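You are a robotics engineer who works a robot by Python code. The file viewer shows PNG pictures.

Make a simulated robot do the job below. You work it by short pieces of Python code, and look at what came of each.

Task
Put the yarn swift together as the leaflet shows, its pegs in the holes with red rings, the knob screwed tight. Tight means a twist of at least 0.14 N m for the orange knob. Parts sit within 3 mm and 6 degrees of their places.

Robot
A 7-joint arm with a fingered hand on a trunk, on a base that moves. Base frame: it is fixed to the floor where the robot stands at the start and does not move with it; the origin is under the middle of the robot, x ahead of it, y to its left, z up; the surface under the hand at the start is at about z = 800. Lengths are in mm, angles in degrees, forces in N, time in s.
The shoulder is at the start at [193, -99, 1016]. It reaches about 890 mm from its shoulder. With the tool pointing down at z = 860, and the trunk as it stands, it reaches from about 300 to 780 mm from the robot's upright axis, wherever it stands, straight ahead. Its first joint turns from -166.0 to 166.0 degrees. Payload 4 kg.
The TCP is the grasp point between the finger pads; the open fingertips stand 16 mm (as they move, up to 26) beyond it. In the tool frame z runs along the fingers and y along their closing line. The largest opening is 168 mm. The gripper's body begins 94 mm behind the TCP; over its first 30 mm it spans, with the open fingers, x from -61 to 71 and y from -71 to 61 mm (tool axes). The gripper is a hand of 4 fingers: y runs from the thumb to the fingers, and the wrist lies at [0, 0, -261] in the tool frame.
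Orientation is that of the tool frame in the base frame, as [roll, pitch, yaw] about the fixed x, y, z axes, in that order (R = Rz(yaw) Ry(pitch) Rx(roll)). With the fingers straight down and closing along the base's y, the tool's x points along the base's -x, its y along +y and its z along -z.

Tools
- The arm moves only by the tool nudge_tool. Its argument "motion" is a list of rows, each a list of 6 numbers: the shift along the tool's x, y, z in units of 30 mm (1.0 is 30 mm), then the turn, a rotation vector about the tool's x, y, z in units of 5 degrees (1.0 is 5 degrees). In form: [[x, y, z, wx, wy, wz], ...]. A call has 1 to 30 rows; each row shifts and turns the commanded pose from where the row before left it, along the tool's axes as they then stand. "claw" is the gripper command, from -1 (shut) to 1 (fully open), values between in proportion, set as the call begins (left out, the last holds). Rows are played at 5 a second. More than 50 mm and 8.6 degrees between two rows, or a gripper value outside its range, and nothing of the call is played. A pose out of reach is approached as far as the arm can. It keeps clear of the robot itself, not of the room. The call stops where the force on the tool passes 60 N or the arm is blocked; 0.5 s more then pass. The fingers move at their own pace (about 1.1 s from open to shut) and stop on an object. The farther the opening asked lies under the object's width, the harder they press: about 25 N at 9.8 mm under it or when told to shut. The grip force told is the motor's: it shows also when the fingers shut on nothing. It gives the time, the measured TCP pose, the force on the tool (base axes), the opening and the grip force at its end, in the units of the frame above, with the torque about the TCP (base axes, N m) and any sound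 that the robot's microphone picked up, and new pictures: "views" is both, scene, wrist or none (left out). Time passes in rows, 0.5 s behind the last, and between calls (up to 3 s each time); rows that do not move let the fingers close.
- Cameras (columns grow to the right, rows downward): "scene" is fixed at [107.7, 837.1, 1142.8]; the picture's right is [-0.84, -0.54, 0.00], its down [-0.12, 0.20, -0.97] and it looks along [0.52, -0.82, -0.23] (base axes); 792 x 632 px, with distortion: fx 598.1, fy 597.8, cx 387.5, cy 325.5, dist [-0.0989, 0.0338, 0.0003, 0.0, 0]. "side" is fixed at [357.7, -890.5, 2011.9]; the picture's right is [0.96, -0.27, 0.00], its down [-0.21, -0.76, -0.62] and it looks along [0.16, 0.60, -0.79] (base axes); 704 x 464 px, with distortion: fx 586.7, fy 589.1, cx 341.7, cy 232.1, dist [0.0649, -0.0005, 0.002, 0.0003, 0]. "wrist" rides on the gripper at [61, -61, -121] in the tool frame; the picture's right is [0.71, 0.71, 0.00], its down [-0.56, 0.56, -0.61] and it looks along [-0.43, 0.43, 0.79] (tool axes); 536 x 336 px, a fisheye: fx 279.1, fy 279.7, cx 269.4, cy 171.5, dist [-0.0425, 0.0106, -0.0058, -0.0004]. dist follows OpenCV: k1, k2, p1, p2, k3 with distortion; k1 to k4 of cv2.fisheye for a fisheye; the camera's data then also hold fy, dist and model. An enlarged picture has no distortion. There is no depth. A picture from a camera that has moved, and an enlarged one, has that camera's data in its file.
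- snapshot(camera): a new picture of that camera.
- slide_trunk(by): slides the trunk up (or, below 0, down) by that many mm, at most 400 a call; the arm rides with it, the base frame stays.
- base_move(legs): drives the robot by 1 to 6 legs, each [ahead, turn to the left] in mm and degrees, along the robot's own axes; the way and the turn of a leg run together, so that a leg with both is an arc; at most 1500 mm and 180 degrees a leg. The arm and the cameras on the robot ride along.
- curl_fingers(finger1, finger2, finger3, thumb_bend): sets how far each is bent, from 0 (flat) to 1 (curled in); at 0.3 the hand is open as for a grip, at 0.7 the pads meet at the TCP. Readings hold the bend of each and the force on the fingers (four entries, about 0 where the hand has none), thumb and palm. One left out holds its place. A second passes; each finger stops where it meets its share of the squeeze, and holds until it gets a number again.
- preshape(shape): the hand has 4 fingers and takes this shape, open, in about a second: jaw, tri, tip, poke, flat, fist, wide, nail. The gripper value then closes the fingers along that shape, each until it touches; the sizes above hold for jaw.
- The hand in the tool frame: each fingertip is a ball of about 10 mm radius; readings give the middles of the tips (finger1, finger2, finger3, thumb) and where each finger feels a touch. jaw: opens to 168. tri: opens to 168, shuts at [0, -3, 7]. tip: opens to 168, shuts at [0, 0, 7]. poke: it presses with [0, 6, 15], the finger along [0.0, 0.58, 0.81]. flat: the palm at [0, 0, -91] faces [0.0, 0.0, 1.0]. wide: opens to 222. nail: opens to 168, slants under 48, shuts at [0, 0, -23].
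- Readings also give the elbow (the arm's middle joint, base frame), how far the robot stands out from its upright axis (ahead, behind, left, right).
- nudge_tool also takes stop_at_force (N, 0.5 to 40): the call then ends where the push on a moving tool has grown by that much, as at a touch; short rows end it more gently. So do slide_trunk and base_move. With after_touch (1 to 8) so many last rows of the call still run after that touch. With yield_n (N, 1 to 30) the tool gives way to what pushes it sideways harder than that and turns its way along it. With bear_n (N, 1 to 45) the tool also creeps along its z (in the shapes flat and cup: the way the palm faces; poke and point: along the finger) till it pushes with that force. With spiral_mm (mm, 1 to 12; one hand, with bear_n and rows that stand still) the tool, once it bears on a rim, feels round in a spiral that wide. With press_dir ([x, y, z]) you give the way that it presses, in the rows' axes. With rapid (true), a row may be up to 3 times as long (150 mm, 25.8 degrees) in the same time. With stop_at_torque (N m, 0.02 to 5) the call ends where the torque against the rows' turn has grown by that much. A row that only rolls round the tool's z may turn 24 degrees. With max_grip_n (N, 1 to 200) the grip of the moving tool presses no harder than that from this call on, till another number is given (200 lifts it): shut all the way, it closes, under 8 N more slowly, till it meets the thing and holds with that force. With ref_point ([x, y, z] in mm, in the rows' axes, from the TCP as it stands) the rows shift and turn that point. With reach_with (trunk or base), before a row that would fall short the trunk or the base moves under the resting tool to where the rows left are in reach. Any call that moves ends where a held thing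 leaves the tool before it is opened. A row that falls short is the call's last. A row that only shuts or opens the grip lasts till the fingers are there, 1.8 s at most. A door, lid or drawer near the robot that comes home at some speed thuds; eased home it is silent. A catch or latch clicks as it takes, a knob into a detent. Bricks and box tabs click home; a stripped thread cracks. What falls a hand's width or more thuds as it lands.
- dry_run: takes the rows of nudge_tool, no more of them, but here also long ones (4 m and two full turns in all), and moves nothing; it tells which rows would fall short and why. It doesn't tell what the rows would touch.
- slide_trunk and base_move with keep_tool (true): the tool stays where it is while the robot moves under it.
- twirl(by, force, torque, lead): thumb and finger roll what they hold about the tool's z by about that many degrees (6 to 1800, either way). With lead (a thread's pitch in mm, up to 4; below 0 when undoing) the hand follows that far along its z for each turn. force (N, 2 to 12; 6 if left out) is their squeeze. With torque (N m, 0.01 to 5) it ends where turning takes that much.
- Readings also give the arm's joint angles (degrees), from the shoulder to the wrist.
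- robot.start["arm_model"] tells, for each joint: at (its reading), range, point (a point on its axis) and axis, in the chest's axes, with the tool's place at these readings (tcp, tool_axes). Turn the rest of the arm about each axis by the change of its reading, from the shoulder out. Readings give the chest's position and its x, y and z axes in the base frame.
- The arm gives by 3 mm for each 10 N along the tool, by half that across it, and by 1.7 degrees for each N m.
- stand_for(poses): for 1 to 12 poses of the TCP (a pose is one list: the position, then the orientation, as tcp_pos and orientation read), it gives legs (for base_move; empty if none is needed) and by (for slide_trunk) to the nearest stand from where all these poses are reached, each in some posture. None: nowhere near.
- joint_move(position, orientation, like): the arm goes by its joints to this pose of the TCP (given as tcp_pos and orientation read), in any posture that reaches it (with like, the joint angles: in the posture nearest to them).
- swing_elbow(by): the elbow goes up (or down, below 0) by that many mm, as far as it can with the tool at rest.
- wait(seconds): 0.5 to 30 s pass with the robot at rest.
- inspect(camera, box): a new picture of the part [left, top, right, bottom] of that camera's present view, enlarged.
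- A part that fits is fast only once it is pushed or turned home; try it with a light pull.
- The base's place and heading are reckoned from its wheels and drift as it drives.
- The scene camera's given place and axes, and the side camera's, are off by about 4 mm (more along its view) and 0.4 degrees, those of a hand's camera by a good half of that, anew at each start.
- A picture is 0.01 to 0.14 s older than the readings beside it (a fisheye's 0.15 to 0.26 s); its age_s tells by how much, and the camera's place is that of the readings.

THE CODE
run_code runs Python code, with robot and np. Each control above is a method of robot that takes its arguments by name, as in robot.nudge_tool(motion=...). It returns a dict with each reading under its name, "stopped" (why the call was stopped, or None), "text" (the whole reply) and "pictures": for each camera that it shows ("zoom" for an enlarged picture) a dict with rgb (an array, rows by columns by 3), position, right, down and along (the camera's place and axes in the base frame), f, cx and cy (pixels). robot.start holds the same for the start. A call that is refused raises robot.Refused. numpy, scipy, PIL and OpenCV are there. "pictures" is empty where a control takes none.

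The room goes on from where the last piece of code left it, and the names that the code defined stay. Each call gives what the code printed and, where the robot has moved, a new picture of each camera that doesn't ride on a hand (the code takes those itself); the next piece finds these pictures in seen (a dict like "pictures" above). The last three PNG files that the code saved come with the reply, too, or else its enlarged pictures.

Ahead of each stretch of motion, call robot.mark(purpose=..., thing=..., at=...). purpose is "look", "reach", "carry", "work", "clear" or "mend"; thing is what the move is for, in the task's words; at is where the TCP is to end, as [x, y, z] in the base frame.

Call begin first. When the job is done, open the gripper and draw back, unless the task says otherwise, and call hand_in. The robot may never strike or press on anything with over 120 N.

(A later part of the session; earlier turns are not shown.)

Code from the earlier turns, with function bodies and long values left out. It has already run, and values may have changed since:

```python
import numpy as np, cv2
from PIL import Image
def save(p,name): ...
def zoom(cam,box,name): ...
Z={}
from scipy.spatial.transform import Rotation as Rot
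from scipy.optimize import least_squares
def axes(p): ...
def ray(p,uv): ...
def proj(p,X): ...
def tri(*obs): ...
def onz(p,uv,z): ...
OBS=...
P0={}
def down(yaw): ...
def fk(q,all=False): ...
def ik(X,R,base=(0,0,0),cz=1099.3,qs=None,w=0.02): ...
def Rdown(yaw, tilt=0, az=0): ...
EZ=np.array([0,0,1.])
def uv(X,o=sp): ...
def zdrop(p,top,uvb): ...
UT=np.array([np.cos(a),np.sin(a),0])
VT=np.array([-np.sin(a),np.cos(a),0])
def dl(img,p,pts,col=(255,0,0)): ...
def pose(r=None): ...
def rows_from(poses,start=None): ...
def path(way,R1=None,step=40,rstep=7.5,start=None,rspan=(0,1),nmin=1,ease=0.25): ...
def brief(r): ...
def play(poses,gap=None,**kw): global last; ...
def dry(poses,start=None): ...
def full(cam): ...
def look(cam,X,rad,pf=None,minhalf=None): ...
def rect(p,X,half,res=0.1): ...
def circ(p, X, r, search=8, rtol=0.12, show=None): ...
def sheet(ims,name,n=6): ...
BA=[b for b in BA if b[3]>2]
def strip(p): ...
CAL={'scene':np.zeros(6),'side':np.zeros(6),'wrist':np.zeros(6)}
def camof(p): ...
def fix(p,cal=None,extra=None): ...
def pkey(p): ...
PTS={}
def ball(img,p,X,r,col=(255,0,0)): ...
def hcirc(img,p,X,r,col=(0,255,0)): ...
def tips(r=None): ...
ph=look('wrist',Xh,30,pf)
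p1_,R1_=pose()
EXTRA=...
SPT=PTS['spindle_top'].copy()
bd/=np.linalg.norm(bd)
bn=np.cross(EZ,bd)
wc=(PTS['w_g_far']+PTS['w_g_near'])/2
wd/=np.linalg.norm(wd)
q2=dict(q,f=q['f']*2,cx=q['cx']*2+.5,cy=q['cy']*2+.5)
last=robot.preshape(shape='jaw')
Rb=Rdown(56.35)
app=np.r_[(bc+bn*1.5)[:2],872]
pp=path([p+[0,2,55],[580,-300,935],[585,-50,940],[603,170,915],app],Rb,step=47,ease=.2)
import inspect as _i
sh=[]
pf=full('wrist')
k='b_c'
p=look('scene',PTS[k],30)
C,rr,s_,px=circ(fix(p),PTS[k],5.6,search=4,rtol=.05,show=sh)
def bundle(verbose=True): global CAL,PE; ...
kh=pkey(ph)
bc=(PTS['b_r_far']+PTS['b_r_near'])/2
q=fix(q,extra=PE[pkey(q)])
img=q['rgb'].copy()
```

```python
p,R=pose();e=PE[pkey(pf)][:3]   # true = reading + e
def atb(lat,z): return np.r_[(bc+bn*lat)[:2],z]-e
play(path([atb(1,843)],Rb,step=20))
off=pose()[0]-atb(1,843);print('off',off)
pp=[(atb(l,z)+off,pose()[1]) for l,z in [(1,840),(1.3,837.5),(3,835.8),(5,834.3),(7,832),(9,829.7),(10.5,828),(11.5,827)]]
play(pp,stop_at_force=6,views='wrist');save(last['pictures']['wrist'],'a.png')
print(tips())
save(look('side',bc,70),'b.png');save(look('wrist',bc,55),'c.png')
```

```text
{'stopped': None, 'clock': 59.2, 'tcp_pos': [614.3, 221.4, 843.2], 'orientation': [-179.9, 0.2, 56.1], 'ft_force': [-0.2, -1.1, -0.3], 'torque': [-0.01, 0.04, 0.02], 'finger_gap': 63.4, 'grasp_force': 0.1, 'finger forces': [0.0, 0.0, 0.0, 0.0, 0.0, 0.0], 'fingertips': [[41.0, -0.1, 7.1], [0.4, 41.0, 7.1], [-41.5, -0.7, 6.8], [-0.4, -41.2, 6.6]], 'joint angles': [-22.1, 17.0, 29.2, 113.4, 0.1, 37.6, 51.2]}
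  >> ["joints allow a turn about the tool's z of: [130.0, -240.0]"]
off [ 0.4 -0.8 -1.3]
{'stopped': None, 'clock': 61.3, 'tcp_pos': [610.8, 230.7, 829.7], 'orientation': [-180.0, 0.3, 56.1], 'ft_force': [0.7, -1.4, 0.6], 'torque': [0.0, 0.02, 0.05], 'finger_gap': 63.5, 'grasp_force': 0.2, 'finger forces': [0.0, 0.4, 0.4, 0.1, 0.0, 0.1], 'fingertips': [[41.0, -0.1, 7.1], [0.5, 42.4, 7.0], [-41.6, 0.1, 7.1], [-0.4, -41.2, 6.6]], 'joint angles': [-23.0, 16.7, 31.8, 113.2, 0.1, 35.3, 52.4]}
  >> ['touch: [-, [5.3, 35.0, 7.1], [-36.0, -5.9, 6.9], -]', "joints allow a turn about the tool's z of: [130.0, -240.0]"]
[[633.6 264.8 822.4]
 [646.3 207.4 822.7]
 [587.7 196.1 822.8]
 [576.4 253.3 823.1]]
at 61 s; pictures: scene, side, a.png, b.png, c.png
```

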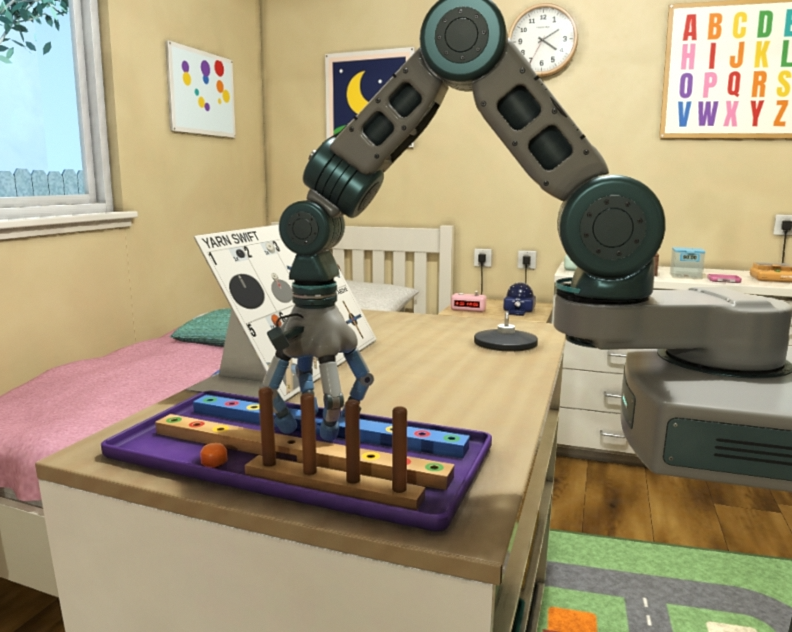

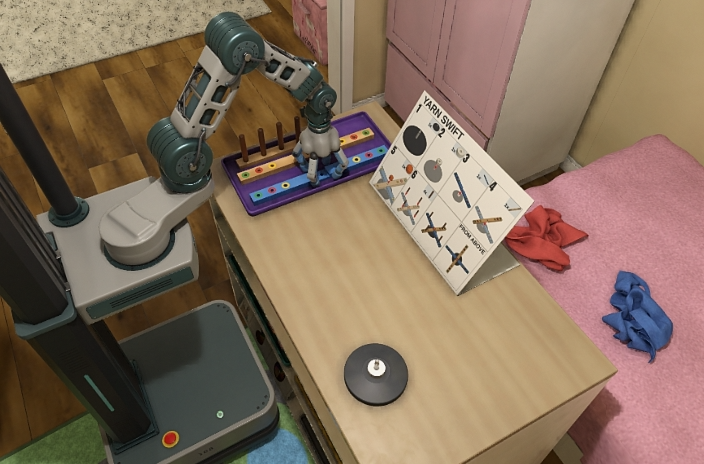

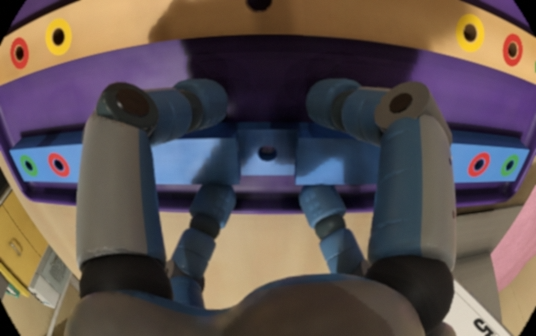

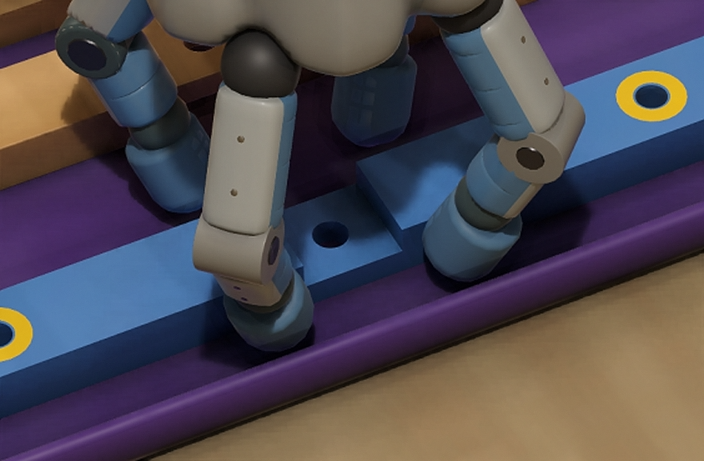

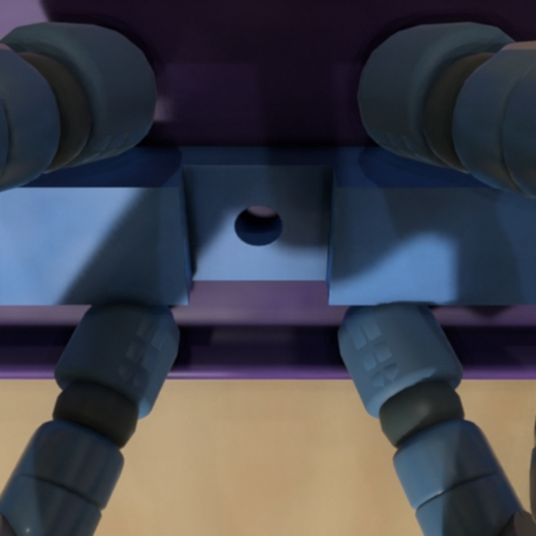

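```python
def locate(marks,pf=None,show=None,search=5):
    # marks: list of (3D point, radius); returns the correction (true - reading) of the hand's pose
    pf=pf or full('wrist');ob=[]
    for X,r in marks:
        p=look('wrist',X,30,pf);C,rr,s_,px=circ(fix(p),X,r,search=search,rtol=.04,show=show)
        if s_>3: ob.append((X,strip(p),px))
    def f(e):
        res=[]
        for X,p,px in ob:
            q=fix(p,extra=e);res+=list((proj(q,X)-px)*np.linalg.norm(X-q['position'])/q['f']/.15)
        return np.r_[res,e/[1.2,1.2,1.5,.1,.1,.1]]
    s=least_squares(f,np.zeros(6),loss='soft_l1');print('locate',len(ob),np.round(s.x,2).tolist(),round(s.cost,1));return s.x
pf=full('wrist');sh=[]
e=locate([(PTS[k],10.85) for k in ('w_r_far','w_y_far','w_y_near')]+[(wc-150*wd+[1,-.5,0],10.85)][:0],pf,sh)
p,R=pose();print('true tcp',p+e[:3])
def find(cam,X,r,e=None,pf=None,show=None,search=6,rtol=.04):
    q=fix(look(cam,X,max(30,r*2+search),pf),extra=e);C,rr,s_,px=circ(q,X,r,search=search,rtol=rtol,show=show);return C,rr,s_,(strip(q),px)
for nm,X,r in (('c',PTS['b_c']+bn*9,5.6),('rf',PTS['b_r_far']+bn*9,10.85),('rn',PTS['b_r_near']+bn*9,10.85)):
    C,rr,s_,_=find('wrist',X,r,e,pf,sh);print(nm,C,round(rr,2),round(s_,1),'rel',np.array([(C-p-e[:3])@bd,(C-p-e[:3])@bn]))
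sheet(sh,'a.png',6)
```

```text
locate 3 [0.0, -0.84, -0.07, -0.0, -0.03, -0.12] 1.0
true tcp [610.8 229.9 829.6]
c [611.8 227.4 815. ] 5.59 6.1 rel [ 0.5 -2.6]
rf [758.4 257.2 824.4] 10.85 6.2 rel [150.1  -2.2]
rn [464.6 197.7 824.4] 10.87 6.0 rel [-149.7   -2.8]
at 61 s; pictures: a.png
```

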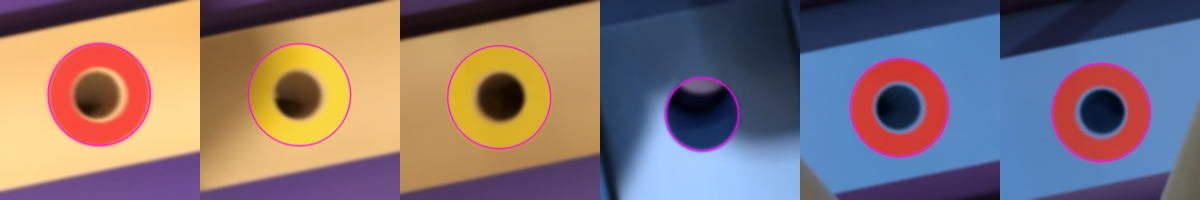

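```python
p,R=pose()
play([(p+bn*1+[0,0,-1.5],R),(p+bn*2+[0,0,-3],R)],stop_at_force=5)
p,R=pose()
play([(p,R)]*3,gap=0,max_grip_n=20)
pf=full('wrist');sh=[]
e=locate([(PTS[k],10.85) for k in ('w_r_far','w_y_far','w_y_near')],pf,sh)
p,R=pose();print('true tcp',p+e[:3]);HB={}
for nm,X,r in (('c',PTS['b_c']+bn*10,5.6),('rf',PTS['b_r_far']+bn*10,10.85),('rn',PTS['b_r_near']+bn*10,10.85)):
    C,rr,s_,_=find('wrist',X,r,e,pf,sh);HB[nm]=R.T@(C-p-e[:3]);print(nm,C,round(rr,2),round(s_,1),'rel',np.array([(C-p-e[:3])@bd,(C-p-e[:3])@bn]),HB[nm])
save(look('wrist',bc,55),'c.png')
```

```text
{'stopped': None, 'clock': 62.1, 'tcp_pos': [611.6, 233.3, 826.2], 'orientation': [-180.0, 0.3, 56.1], 'ft_force': [0.2, -0.1, -0.1], 'torque': [0.0, 0.01, 0.04], 'finger_gap': 63.4, 'grasp_force': 0.1, 'finger forces': [0.0, 0.3, 0.4, 0.1, 0.1, 0.0], 'fingertips': [[41.0, -0.1, 7.1], [0.5, 42.4, 7.0], [-41.6, 0.1, 7.1], [-0.4, -41.2, 6.6]], 'joint angles': [-23.1, 16.5, 32.4, 112.8, 0.1, 35.0, 52.6]}
  >> ['touch: [-, [6.4, 35.0, 6.0], [-34.5, -6.2, 6.7], -]', "joints allow a turn about the tool's z of: [130.0, -240.0]"]
{'stopped': None, 'clock': 63.8, 'tcp_pos': [611.5, 234.2, 826.0], 'orientation': [-180.0, 0.2, 56.1], 'ft_force': [0.2, 0.4, 0.1], 'torque': [0.03, -0.04, 0.06], 'finger_gap': 45.5, 'grasp_force': 19.8, 'finger forces': [17.9, 18.0, 17.2, 0.0, 17.0, 0.0], 'fingertips': [[25.7, -0.1, 6.4], [0.2, 36.9, 5.7], [-37.0, 0.3, 5.7], [-0.1, -24.8, 5.5]], 'joint angles': [-23.1, 16.5, 32.5, 112.8, 0.1, 34.9, 52.6]}
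  >> ['mean force: [0.08, 0.07, -0.06]', 'touch: [[22.0, 3.5, 6.0], [4.1, 32.2, 5.1], [-31.1, -4.2, 6.3], [-3.9, -22.2, 5.1]]', "joints allow a turn about the tool's z of: [130.0, -240.0]"]
locate 3 [-0.93, -1.7, -1.62, -0.01, 0.0, -0.11] 2.0
true tcp [610.6 232.5 824.4]
c [610.6 230.  815. ] 5.6 5.4 rel [-0.4 -2.4] [-2.   1.4  9.4]
rf [757.7 260.1 824.4] 10.88 6.0 rel [149.7  -1.9] [105.  106.7  -0.4]
rn [462.6 199.6 824.4] 10.96 6.0 rel [-151.6   -3.1] [-109.8 -104.5    0.3]
at 64 s; pictures: scene, side, c.png
```

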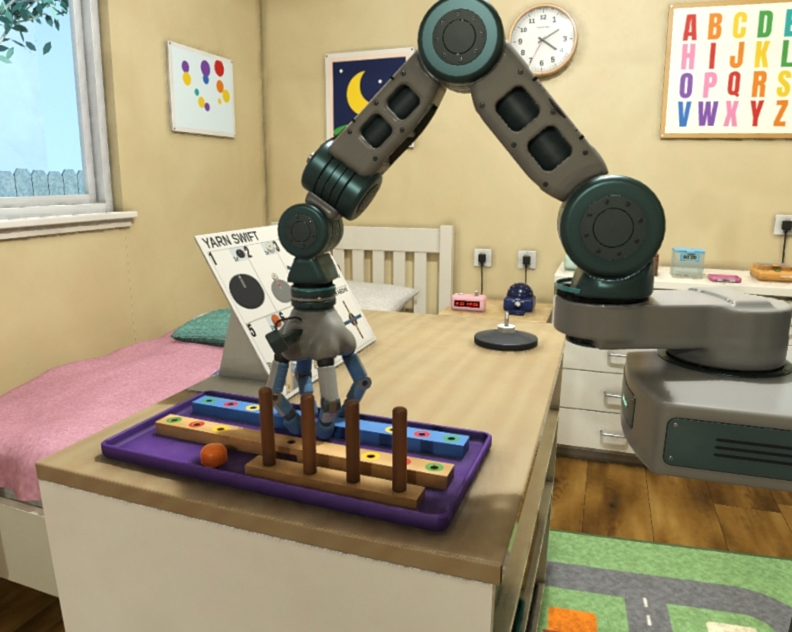

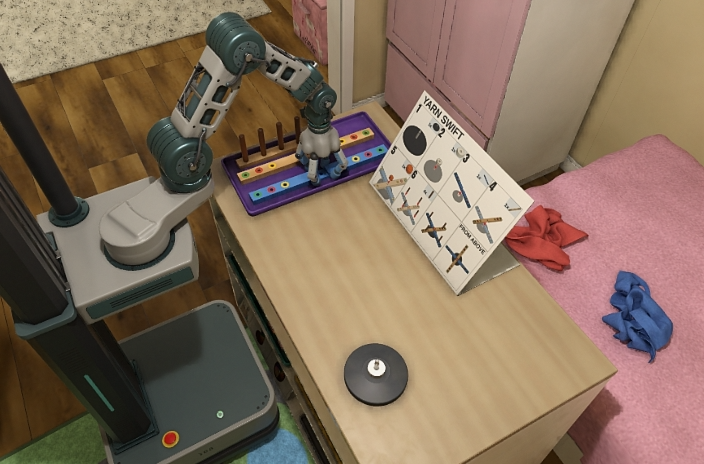

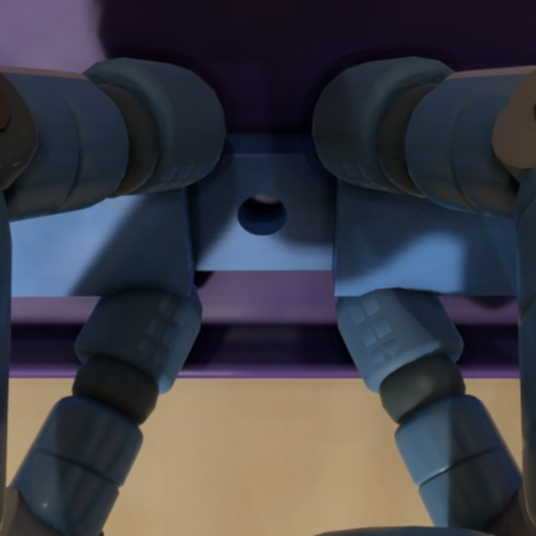

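```python
J1=np.array([133,20.4])
PEG0=[np.array(tri((fix(Z[OBS[k][0][0]]),OBS[k][0][1]),(fix(Z[OBS[k][1][0]]),OBS[k][1][1]))[0]) for k in ('peg1bot','peg2bot','peg3bot','peg4bot')]
print(PEG0)
def clear(pp,pts_tool,pegs=PEG0,verbose=True):
    out=dict(leaf=1e3,peg=1e3,link=1e3)
    for p,R in pp:
        X=p+pts_tool@R.T;u=X@UT;v=X@VT
        du=(752+0.56*(np.minimum(X[:,2],1065)-806))-u;dv=np.maximum(v-15,-415-v);dz=X[:,2]-1068
        d=np.where((du<=0)&(dv<=0)&(dz<=0),-1,np.sqrt(np.maximum(du*.87,0)**2+np.maximum(dv,0)**2+np.maximum(dz,0)**2));out['leaf']=min(out['leaf'],d.min())
        for g in pegs:
            d=np.sqrt(np.maximum(np.linalg.norm(X[:,:2]-g[:2],axis=1)-8,0)**2+np.maximum(X[:,2]-916,0)**2);out['peg']=min(out['peg'],d.min())
        d=np.sqrt(np.maximum(np.linalg.norm(X[:,:2]-J1,axis=1)-235,0)**2+np.maximum(915-X[:,2],0)**2);out['link']=min(out['link'],d.min())
    if verbose: print({k:round(float(v)) for k,v in out.items()})
    return out
al=np.array([1,1,0])/2**.5;la=np.array([1,-1,0])/2**.5
BARPTS=np.array([al*s+la*l+[0,0,z] for s in np.linspace(-210,210,43) for l in (-18,14) for z in (0,18)])
HAND=np.array([np.array(d)*r+[0,0,z] for d in ([1,0,0],[0,1,0],[-1,0,0],[0,-1,0]) for r,z in ((55,18),(78,-38),(70,-95))]+[la*115+[0,0,-135],la*88+[0,0,-110]])
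p,R=pose();Rf=Rdown(138)
tgt=SPT-Rf@np.r_[HB['c'][:2],0];tgt[2]=935
way=[p+[0,0,28],[605,205,885],[585,60,905],[578,-200,930],tgt]
pp=path(way,Rf,step=38,rstep=6.5,rspan=(0.05,0.6),ease=.2);print(len(pp));clear(pp,BARPTS);clear(pp,HAND);dry(pp)
print(np.array([np.r_[a,Rot.from_matrix(b).as_euler('xyz',degrees=True)[2]] for a,b in pp]))
```

```text
[array([415.6, 334.7, 820.2]), array([469.3, 345.4, 820.3]), array([523.4, 356.1, 820.4]), array([577.4, 366.6, 820.6])]
26
{'leaf': 46, 'peg': 114, 'link': 49}
{'leaf': 73, 'peg': 47, 'link': 104}
every row is in reach
fingertips at the last pose, as now bent (base frame): [[556.0, -361.0, 929.0], [600.0, -351.0, 929.0], [603.0, -403.0, 929.0], [558.0, -398.0, 930.0]]
[[ 611.5  234.2  829.7   56.1]
 [ 611.5  234.2  840.5   56.1]
 [ 611.3  233.5  858.4   56.1]
 [ 608.5  221.6  874.6   60.4]
 [ 604.2  200.7  886.4   66. ]
 [ 599.8  176.3  892.2   72.3]
 [ 595.2  148.9  896.3   78.7]
 [ 590.8  119.9  899.3   85. ]
 [ 587.3   90.4  902.    91.4]
 [ 585.1   61.6  904.8   97.8]
 [ 583.8   33.8  908.1  104.1]
 [ 582.7    5.9  911.3  110.5]
 [ 581.8  -22.   914.6  116.9]
 [ 581.   -50.   917.7  123.2]
 [ 580.3  -78.1  920.7  129.6]
 [ 579.6 -106.1  923.5  136. ]
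 [ 579.  -140.5  926.4  138. ]
 [ 578.4 -177.7  928.9  138. ]
 [ 577.8 -214.8  930.6  138. ]
 [ 577.2 -252.   932.1  138. ]
 [ 576.7 -289.1  933.4  138. ]
 [ 576.4 -321.2  934.3  138. ]
 [ 576.1 -346.1  934.8  138. ]
 [ 576.  -363.9  934.9  138. ]
 [ 575.9 -374.6  935.   138. ]
 [ 575.9 -378.1  935.   138. ]]
at 64 s; pictures: scene, side
```

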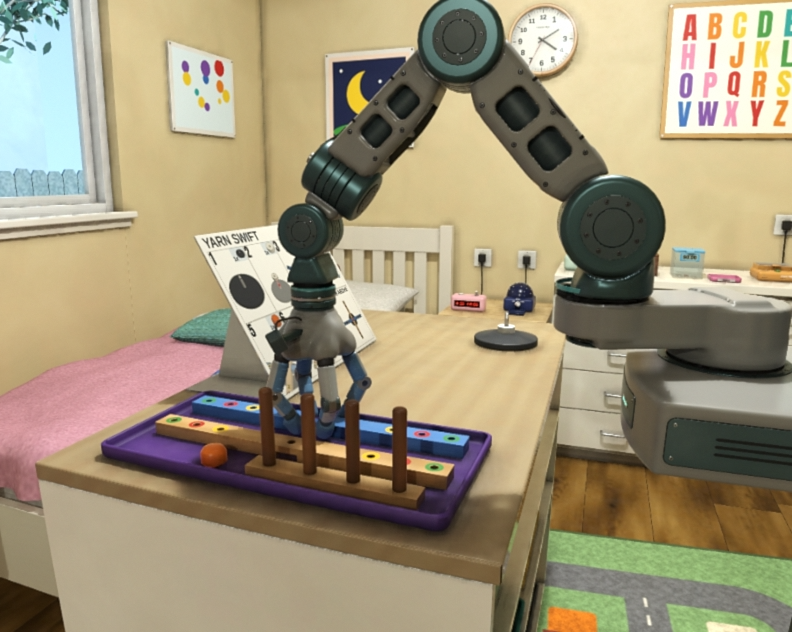

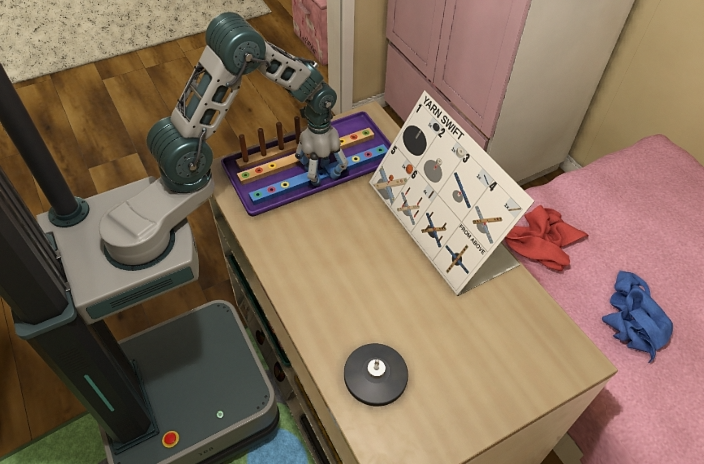

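```python
robot.mark(purpose='carry',thing='blue arm',at=[float(tgt[0]),float(tgt[1]),859])
r=play(pp[:3]);f=r['finger forces']
sh=[];p,R=pose();pf=full('wrist')
dd=[]
for nm in ('rf','rn'):
    X=p+R@HB[nm];C,rr,s_,_=find('wrist',X,10.85,None,pf,sh);dd.append(np.linalg.norm(C-X));print(nm,C-X,s_)
if min(f[0],f[1],f[2],f[4])>8 and max(dd)<5:
    play(pp[3:],views='wrist');save(last['pictures']['wrist'],'a.png')
    p,R=pose();Zw=look('wrist',(p+SPT)/2,50);save(Zw,'b.png');Zs=look('scene',(p+SPT)/2,70);save(Zs,'c.png')
```

```text
{'stopped': None, 'clock': 64.9, 'tcp_pos': [610.6, 232.6, 859.7], 'orientation': [-180.0, 0.2, 56.1], 'ft_force': [0.4, -0.3, -1.6], 'torque': [-0.03, 0.04, 0.01], 'finger_gap': 45.5, 'grasp_force': 20.0, 'finger forces': [17.8, 18.0, 17.3, 0.1, 17.2, 0.0], 'fingertips': [[25.7, -0.1, 6.4], [0.2, 36.9, 5.7], [-37.0, 0.3, 5.7], [-0.1, -24.8, 5.5]], 'joint angles': [-23.0, 16.6, 27.1, 113.2, 0.1, 39.9, 52.5]}
  >> ['touch: [[22.1, 5.0, 6.0], [4.1, 31.8, 5.6], [-31.0, -3.9, 6.7], [-4.0, -22.3, 5.3]]', "joints allow a turn about the tool's z of: [130.0, -240.0]"]
rf [-2.   0.8  0. ] 5.92296632730217
rn [1.5 1.5 0. ] 5.927747413835827
{'stopped': None, 'clock': 69.9, 'tcp_pos': [577.9, -378.2, 934.0], 'orientation': [179.8, 0.1, 137.9], 'ft_force': [-0.3, 0.4, -1.5], 'torque': [0.01, 0.03, 0.05], 'finger_gap': 45.7, 'grasp_force': 20.0, 'finger forces': [20.4, 20.6, 19.5, 0.1, 19.4, 0.0], 'fingertips': [[25.7, -0.1, 6.4], [0.1, 35.9, 5.7], [-37.0, 0.3, 5.7], [-0.1, -24.8, 5.5]], 'joint angles': [47.1, 10.0, 31.0, 88.7, -0.5, 60.1, -92.2]}
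  >> ['touch: [[21.1, 3.5, 6.5], [4.7, 31.2, 5.4], [-32.0, -3.3, 6.1], [-4.1, -22.1, 4.5]]', "joints allow a turn about the tool's z of: [270.0, -80.0]"]
at 70 s; pictures: scene, side, a.png, b.png, c.png
```

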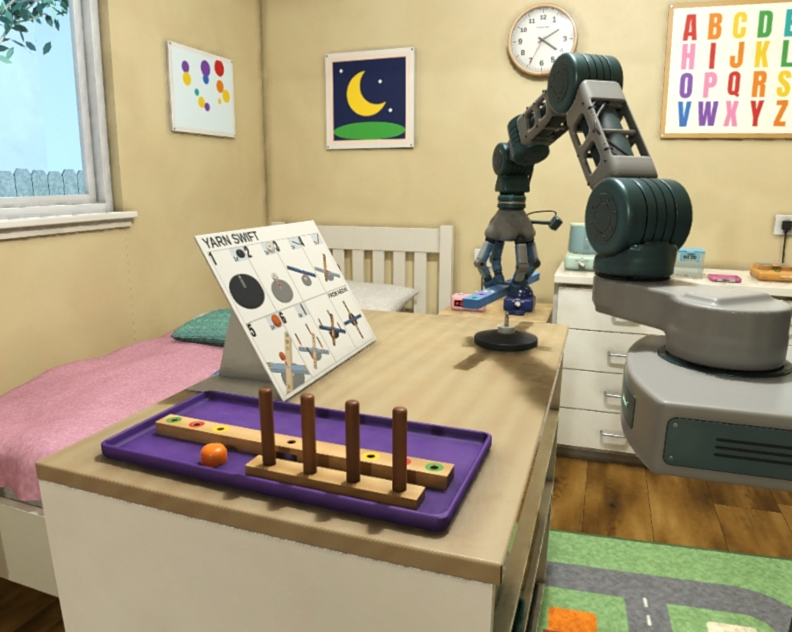

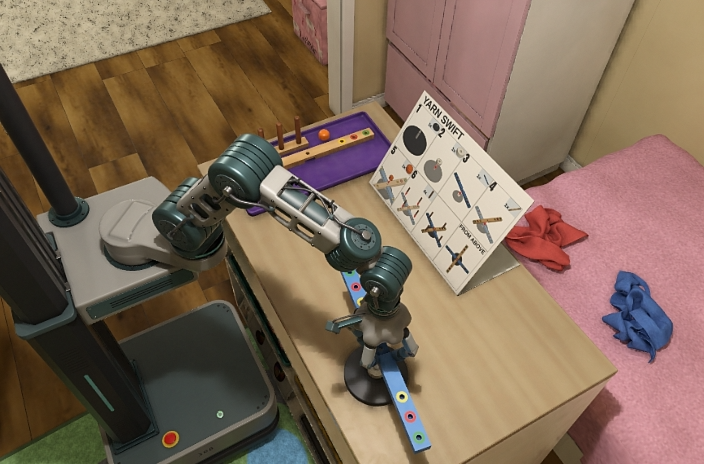

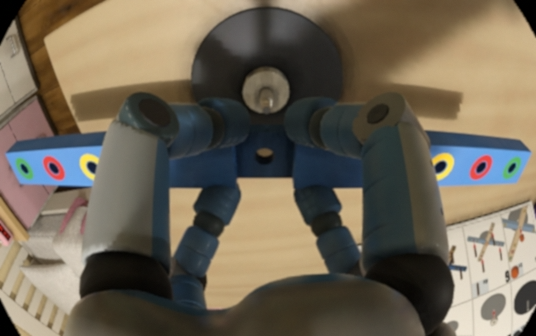

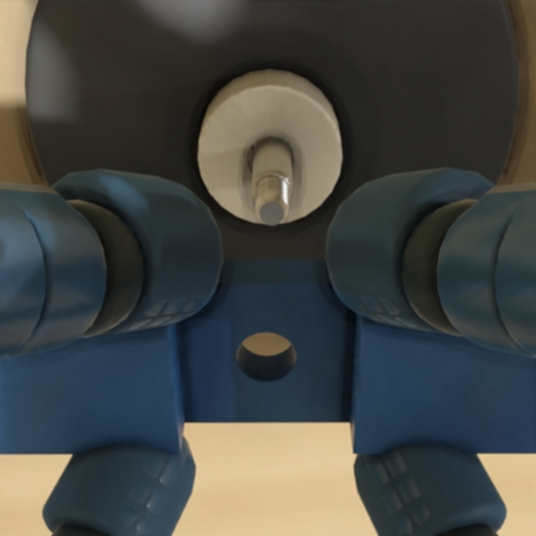

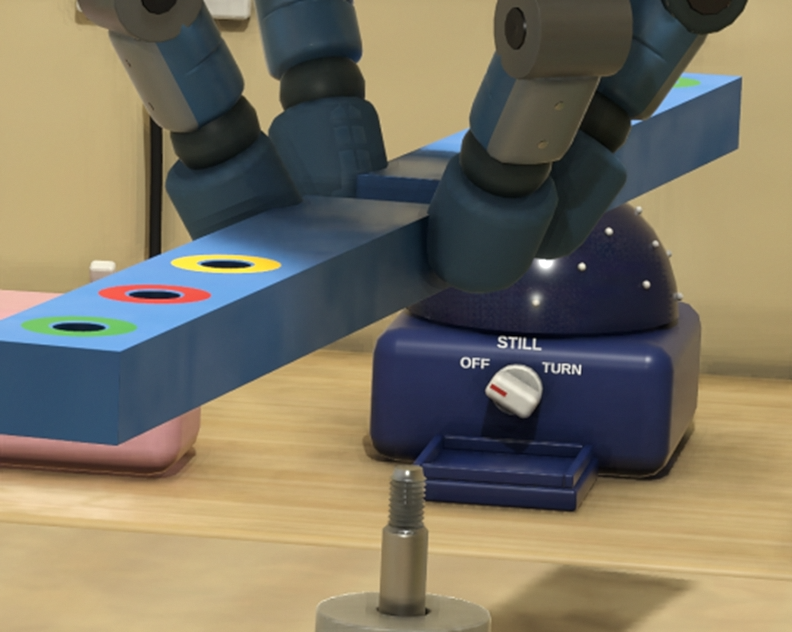

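```python
def fitbar(c0,az0,feats,marks=(),show=None,search=6,verbose=True,level=False,minscore=3.0):
    # c0: middle of the ring plane; feats: list of (cam, s, dz, radius); marks: fixed (X, picture, pixel) seen by the wrist
    pf=full('wrist');ob=[]
    d0=np.array([np.cos(np.radians(az0)),np.sin(np.radians(az0)),0])
    for cam,s,dz,r in feats:
        X=c0+d0*s+EZ*dz
        try: p=look(cam,X,30,pf if cam=='wrist' else None)
        except Exception as ex: print('skip',cam,s);continue
        C,rr,s_,px=circ(fix(p),X,r,search=search,rtol=.04,show=show)
        if s_>minscore: ob.append((cam,s,dz,strip(p),px))
        else: print('weak',cam,s,round(s_,1))
    def un(x): return x[:3],Rot.from_euler('ZYX',x[3:6],degrees=True).as_matrix(),x[6:]
    def f(x,rep=False):
        c,Rm,e=un(x);res=[]
        for cam,s,dz,p,px in ob:
            q=fix(p,extra=e if cam=='wrist' else None);X=c+Rm@[s,0,dz];d=(proj(q,X)-px)*np.linalg.norm(X-q['position'])/q['f'];res+=list(d/(.15 if cam=='wrist' else .25))
            if rep and np.abs(d).max()>.35: print('res',cam,s,np.round(d,2).tolist())
        for X,p,px in marks:
            q=fix(p,extra=e);d=(proj(q,X)-px)*np.linalg.norm(X-q['position'])/q['f'];res+=list(d/.15)
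            if rep: print('mark',np.round(d,2).tolist())
        return np.r_[res,e/[1.2,1.2,1.5,.1,.1,.1],x[4]/(.05 if level else 5),x[5]/(.05 if level else 3),(x[:3]-c0)/30]
    s=least_squares(f,np.r_[c0,az0,0,0,np.zeros(6)],loss='soft_l1');f(s.x,verbose)
    c,Rm,e=un(s.x);print('bar',np.round(c,2).tolist(),'az,pitch,roll',np.round(s.x[3:6],2).tolist(),'e',np.round(e,2).tolist(),'n',len(ob));return c,Rm,e
SPT=PTS['spindle_top'].copy();SPC=SPT-[0,0,32]
def spmarks(sh,top=None):
    pf=full('wrist');m=[]
    p=look('wrist',SPC,30,pf);C,rr,s_,px=circ(fix(p),SPC,18.9,search=4,rtol=.03,show=sh);print('spacer',C-SPC,rr,s_)
    p2=look('wrist',SPT,14,pf);save(p2,'b.png');return (SPC,strip(p),px),p2
sh=[];m1,p2=spmarks(sh);print(proj(fix(p2),SPT))
p,R=pose()
feats=[('wrist',s,0,10.85) for s in (-190,-150,150,190)]+[('wrist',0,-9.4,5.6)]+[('scene',s,0,10.85) for s in (110,150,190)]+[('side',s,0,10.85) for s in (-110,-150,-190,150)]
c,Rm,e=fitbar(p+R@[-2,1.4,0],93,feats,[m1],sh,search=9)
sheet(sh,'a.png',7)
```

```text
spacer [-4.6  1.5  0. ] 18.807224060008032 5.987892896324828
[247.4 292.5]
mark [0.1, 0.14]
bar [583.19, -378.65, 934.28] az,pitch,roll [93.3, -0.26, -0.06] e [3.56, -1.66, 0.29, 0.05, -0.18, -0.07] n 12
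at 70 s; pictures: b.png, a.png
```

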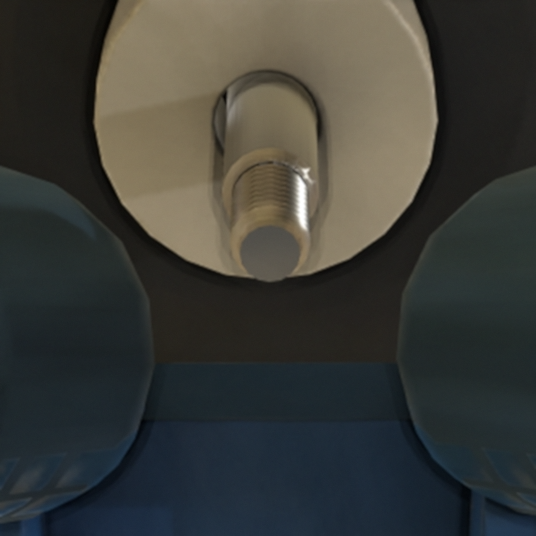

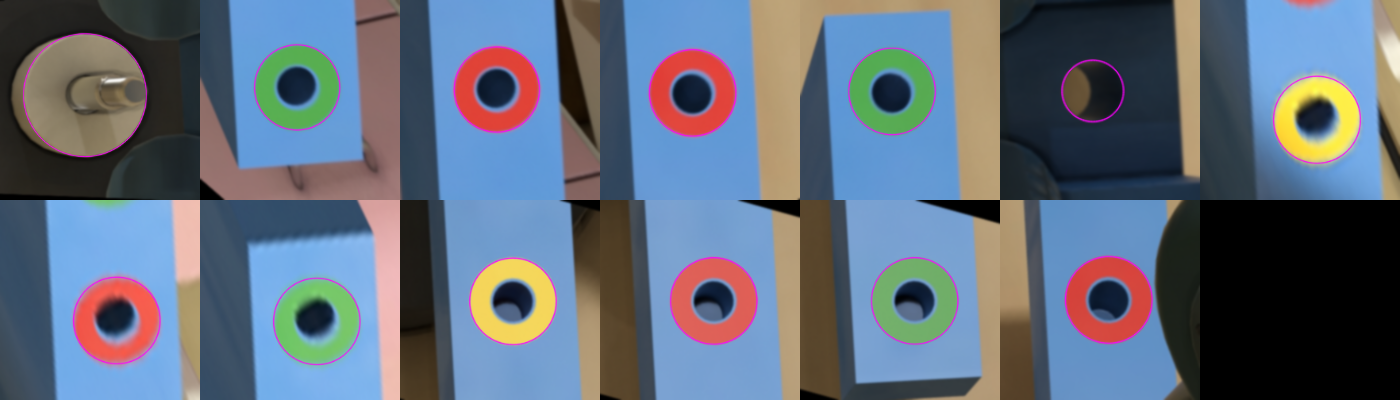

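```python
q=fix(p2,extra=e);print('spindle check',onz(q,(269.5,252),SPT[2])-SPT)
p,R=pose();hb=c-p
dxy=SPT[:2]-c[:2]
play(path([p+np.r_[dxy,-39]],R,step=20))
def barfit_here(az,sh,extra_marks=(),search=5,dzc=-9.4,sides=(-110,-150,-190,150),scenes=(110,150,190)):
    p,R=pose()
    feats=[('wrist',s,0,10.85) for s in (-190,-150,150,190)]+[('wrist',0,dzc,5.6)]+[('scene',s,0,10.85) for s in scenes]+[('side',s,0,10.85) for s in sides]
    return fitbar(p+hb,az,feats,list(extra_marks),sh,search=search)
sh=[];c,Rm,e=barfit_here(93.3,sh);print('offset',c-SPT);sheet(sh,'a.png',6)
q=fix(look('wrist',SPT,35),extra=e);img=q['rgb'].copy();hcirc(img,q,SPC,18.9,(255,0,0));hcirc(img,q,SPT,3,(255,0,0));Image.fromarray(img).save('b.png')
```

```text
spindle check [-0.   0.4  0. ]
{'stopped': None, 'clock': 71.1, 'tcp_pos': [572.6, -374.9, 893.8], 'orientation': [179.8, 0.1, 137.9], 'ft_force': [0.1, -0.6, -1.8], 'torque': [-0.01, 0.03, -0.02], 'finger_gap': 45.4, 'grasp_force': 19.6, 'finger forces': [20.8, 20.6, 19.1, 0.0, 18.9, 0.0], 'fingertips': [[25.7, -0.1, 6.4], [0.1, 35.9, 5.7], [-37.0, 0.3, 5.7], [-0.1, -24.8, 5.5]], 'joint angles': [47.0, 10.4, 33.9, 93.0, -0.4, 53.0, -92.7]}
  >> ['touch: [[21.7, 4.4, 6.6], [4.2, 31.8, 6.1], [-31.8, -4.2, 6.1], [-4.2, -22.0, 5.0]]', "joints allow a turn about the tool's z of: [270.0, -80.0]"]
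weak wrist 0 2.4
bar [577.26, -376.42, 893.37] az,pitch,roll [93.26, -0.31, -0.0] e [2.46, -0.36, 0.11, -0.01, -0.02, -0.11] n 11
offset [-1.2  1.8 20. ]
at 71 s; pictures: scene, side, a.png, b.png
```

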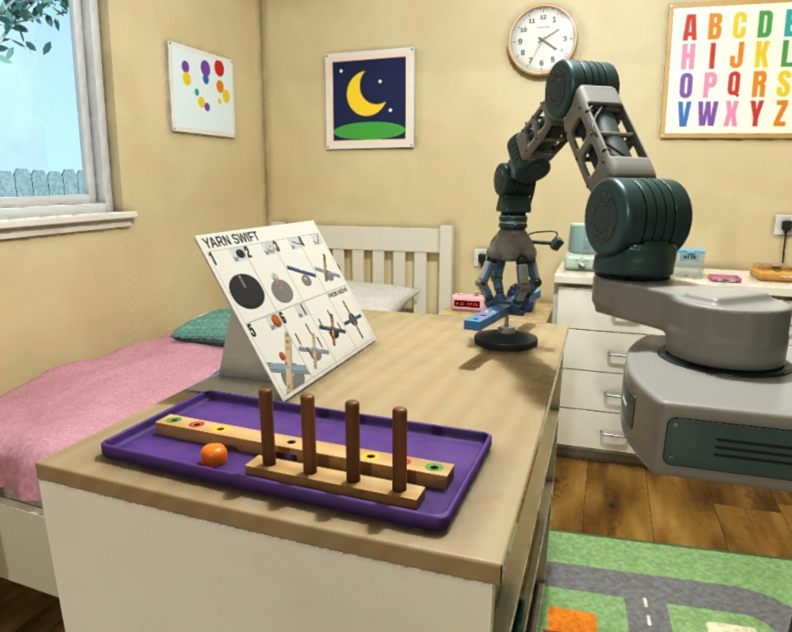

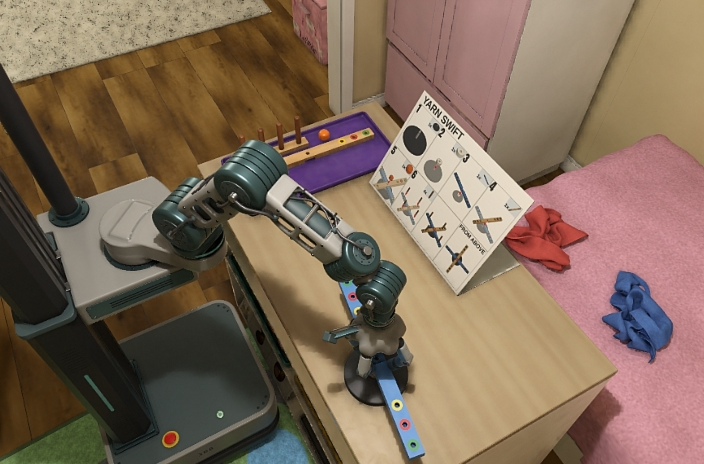

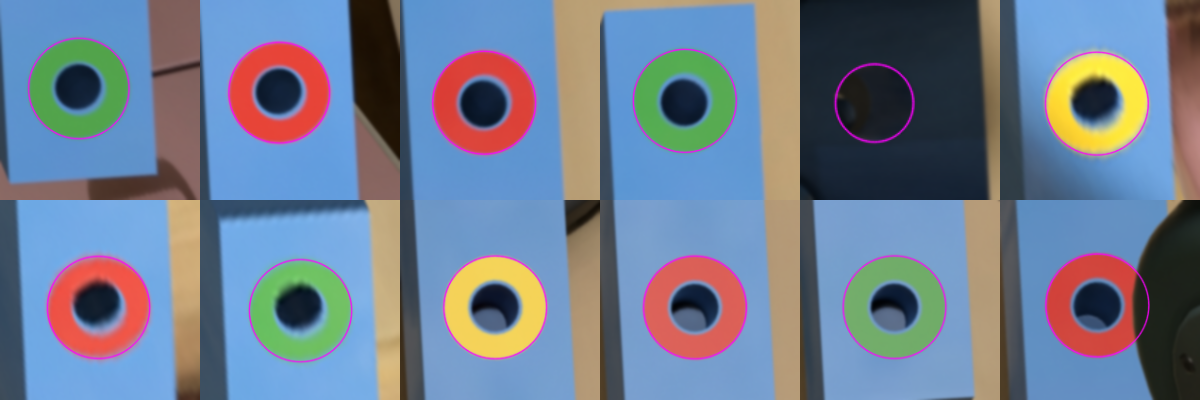

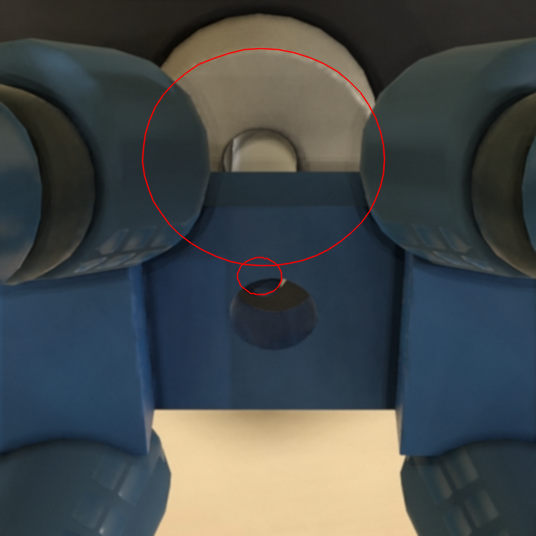

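```python
p,R=pose();hb=c-p;o=np.r_[SPT[:2]-c[:2],0]
play([(p+o+[0,0,-d],R) for d in (0,0.5,2.5,5,8,11,13)],stop_at_force=5)
sh=[];c,Rm,e=barfit_here(93.3,sh);print('offset',c-SPT)
q=fix(look('wrist',SPT,18),extra=e);save(q,'b.png')
```

```text
{'stopped': None, 'clock': 73.0, 'tcp_pos': [573.3, -379.2, 881.2], 'orientation': [179.8, 0.1, 137.9], 'ft_force': [-0.3, 0.7, -1.9], 'torque': [0.03, 0.01, -0.02], 'finger_gap': 45.4, 'grasp_force': 20.6, 'finger forces': [20.8, 20.5, 19.3, 0.0, 19.4, 0.0], 'fingertips': [[25.7, -0.1, 6.4], [0.1, 35.9, 5.7], [-37.0, 0.3, 5.7], [-0.1, -24.8, 5.5]], 'joint angles': [47.2, 10.4, 35.8, 92.5, -0.4, 51.7, -92.9]}
  >> ['touch: [[22.6, 4.1, 6.6], [4.2, 32.3, 5.6], [-31.9, -4.2, 5.3], [-3.8, -22.2, 4.2]]', "joints allow a turn about the tool's z of: [270.0, -80.0]"]
weak scene 150 2.7
weak scene 190 2.4
bar [577.93, -379.89, 881.76] az,pitch,roll [93.27, -0.38, -0.06] e [2.49, -0.49, 0.43, -0.04, -0.02, -0.02] n 10
offset [-0.5 -1.6  8.4]
at 73 s; pictures: scene, side, b.png
```

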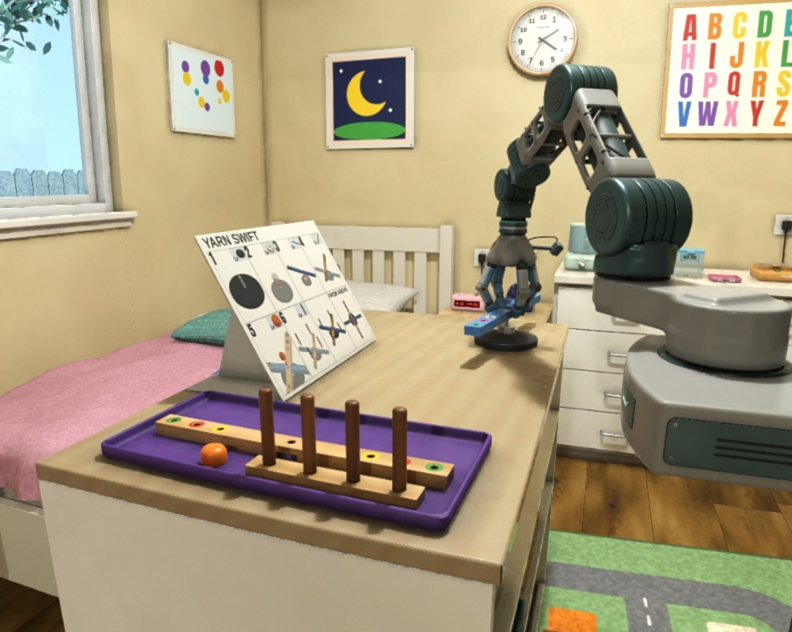

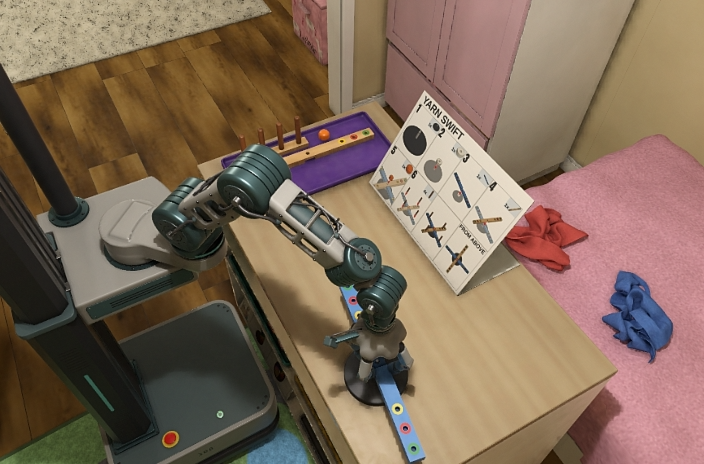

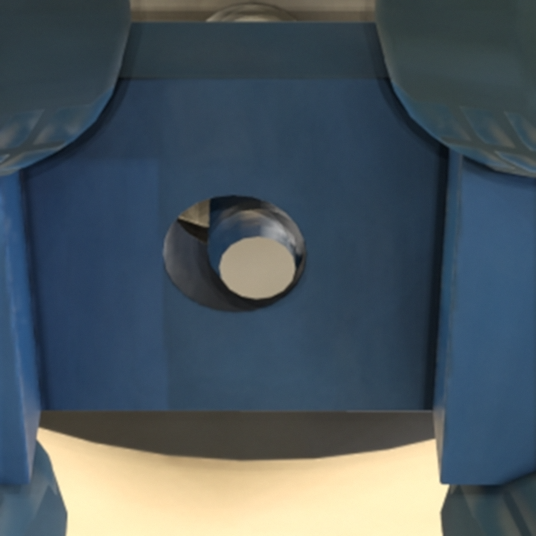

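```python
p,R=pose();hb=c-p;o=np.r_[SPT[:2]-c[:2],0]*0.9
play([(p+o+[0,0,-d],R) for d in (0.3,2,4,6,8,11,14,17,20,22,24,26)],stop_at_force=9)
sh=[];c,Rm,e=barfit_here(93.3,sh,scenes=(110,));print('offset',c-SPT)
q=fix(look('wrist',c,22),extra=e);save(q,'b.png');save(look('scene',SPT-[0,0,20],50),'a.png')
```

```text
{'stopped': None, 'clock': 75.9, 'tcp_pos': [572.7, -376.6, 859.3], 'orientation': [179.7, 0.3, 137.9], 'ft_force': [-1.1, 0.0, 4.3], 'torque': [-0.01, 0.02, -0.01], 'finger_gap': 45.0, 'grasp_force': 20.6, 'finger forces': [21.1, 21.0, 20.8, 0.1, 21.1, 0.0], 'fingertips': [[25.7, -0.1, 6.4], [0.1, 35.9, 5.7], [-37.0, 0.3, 5.7], [-0.5, -26.6, 6.2]], 'joint angles': [47.0, 10.3, 38.4, 93.2, -0.3, 48.1, -92.7]}
  >> ['touch: [[22.3, 4.1, 6.7], [4.2, 31.9, 6.2], [-32.3, -4.2, 6.5], [-4.1, -21.4, 5.6]]', "joints allow a turn about the tool's z of: [270.0, -80.0]"]
bar [579.1, -378.33, 859.25] az,pitch,roll [93.28, -0.02, -35.03] e [2.87, -1.26, 0.82, -0.02, -0.02, -0.04] n 10
offset [  0.7  -0.1 -14.1]
at 76 s; pictures: scene, side, b.png, a.png
```

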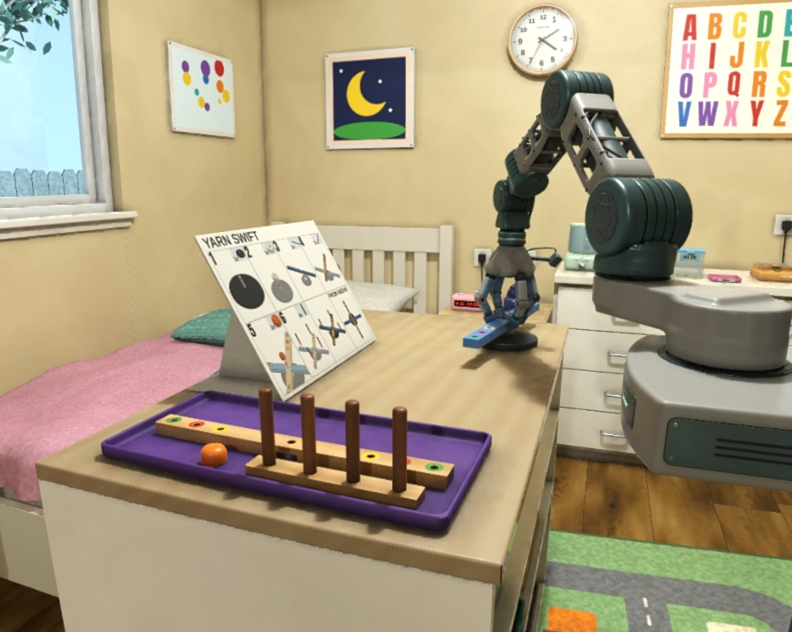

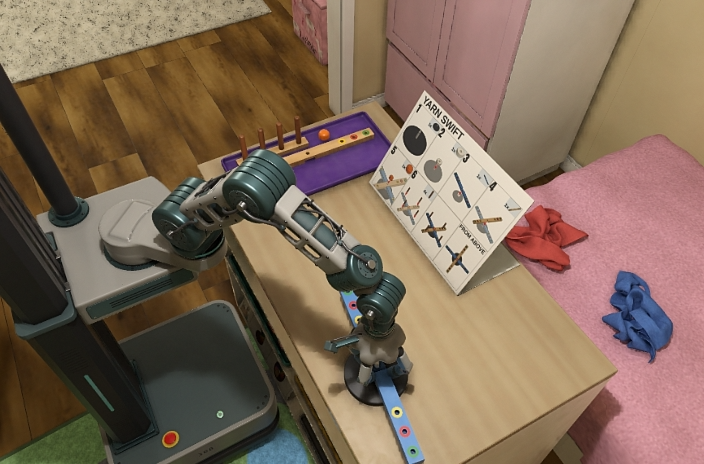

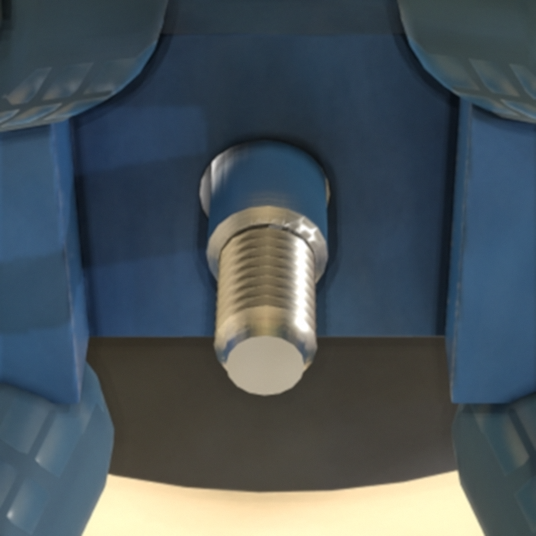

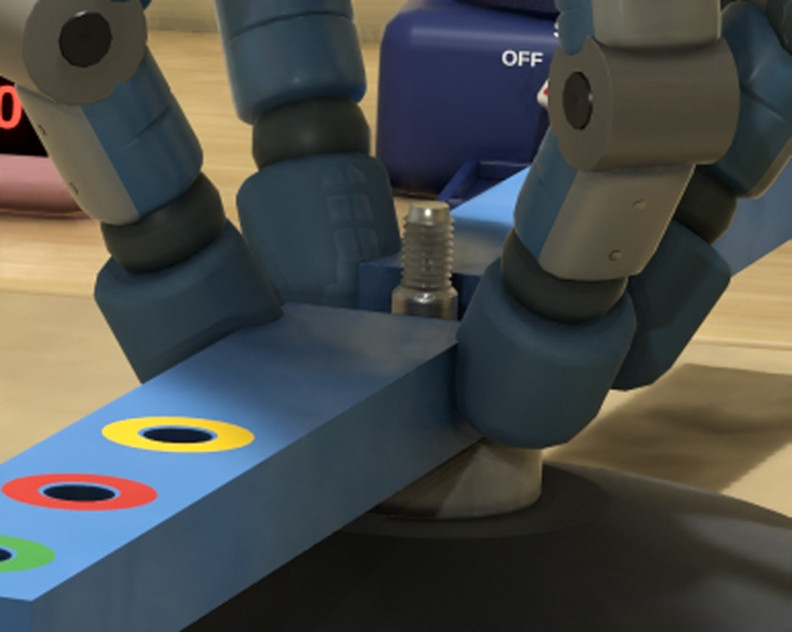

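```python
wc=(PTS['w_g_far']+PTS['w_g_near'])/2;wd=PTS['w_g_far']-PTS['w_g_near'];wd/=np.linalg.norm(wd);wn=np.cross(EZ,wd);waz=np.degrees(np.arctan2(wd[1],wd[0]))
p,R=pose();Rw=Rdown(waz+135)
app=np.r_[(wc+wd*72-wn*1)[:2],865]
robot.mark(purpose='clear',thing='blue arm',at=[float(p[0]),float(p[1]),900])
play([(p,R),(p,R),(p+[0,0,4],R),(p+[0,0,16],R)],gap=70)
p,R=pose()
pp=path([p+[0,0,25],[580,-300,925],[605,0,930],[648,260,905],app],Rw,step=47,ease=.2);print(len(pp));clear(pp,HAND)
robot.mark(purpose='reach',thing='wooden arm',at=[float(app[0]),float(app[1]),826])
play(pp,gap=64,views='wrist');save(last['pictures']['wrist'],'a.png')
save(look('scene',app-[0,0,10],110),'b.png');save(look('side',SPT,230),'c.png')
```

```text
{'stopped': None, 'clock': 78.3, 'tcp_pos': [573.3, -377.5, 872.0], 'orientation': [179.7, 0.2, 137.9], 'ft_force': [0.3, 0.9, -0.4], 'torque': [0.01, -0.01, -0.02], 'finger_gap': 72.1, 'grasp_force': 0.1, 'finger forces': [0.0, 0.0, 0.0, 0.2, 0.1, 0.1], 'fingertips': [[44.8, -0.4, 5.8], [0.5, 44.2, 6.8], [-45.0, -0.8, 7.3], [0.6, -44.4, 6.3]], 'joint angles': [47.0, 10.3, 36.8, 92.9, -0.4, 50.2, -92.7]}
  >> ["joints allow a turn about the tool's z of: [270.0, -80.0]"]
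21
{'leaf': 83, 'peg': 11, 'link': 124}
{'stopped': None, 'clock': 82.8, 'tcp_pos': [661.1, 324.0, 863.1], 'orientation': [-179.5, 0.0, 146.3], 'ft_force': [0.0, 1.1, -0.2], 'torque': [-0.01, -0.01, 0.0], 'finger_gap': 64.2, 'grasp_force': 0.0, 'finger forces': [0.0, 0.0, 0.0, 0.0, 0.0, 0.0], 'fingertips': [[40.4, -0.6, 6.9], [-0.3, 41.5, 7.2], [-41.5, -0.9, 6.2], [0.7, -41.2, 4.7]], 'joint angles': [-14.0, -4.8, 41.0, 87.5, 0.1, 52.0, -25.3]}
  >> ["joints allow a turn about the tool's z of: [210.0, -150.0]"]
at 83 s; pictures: scene, side, a.png, b.png, c.png
```

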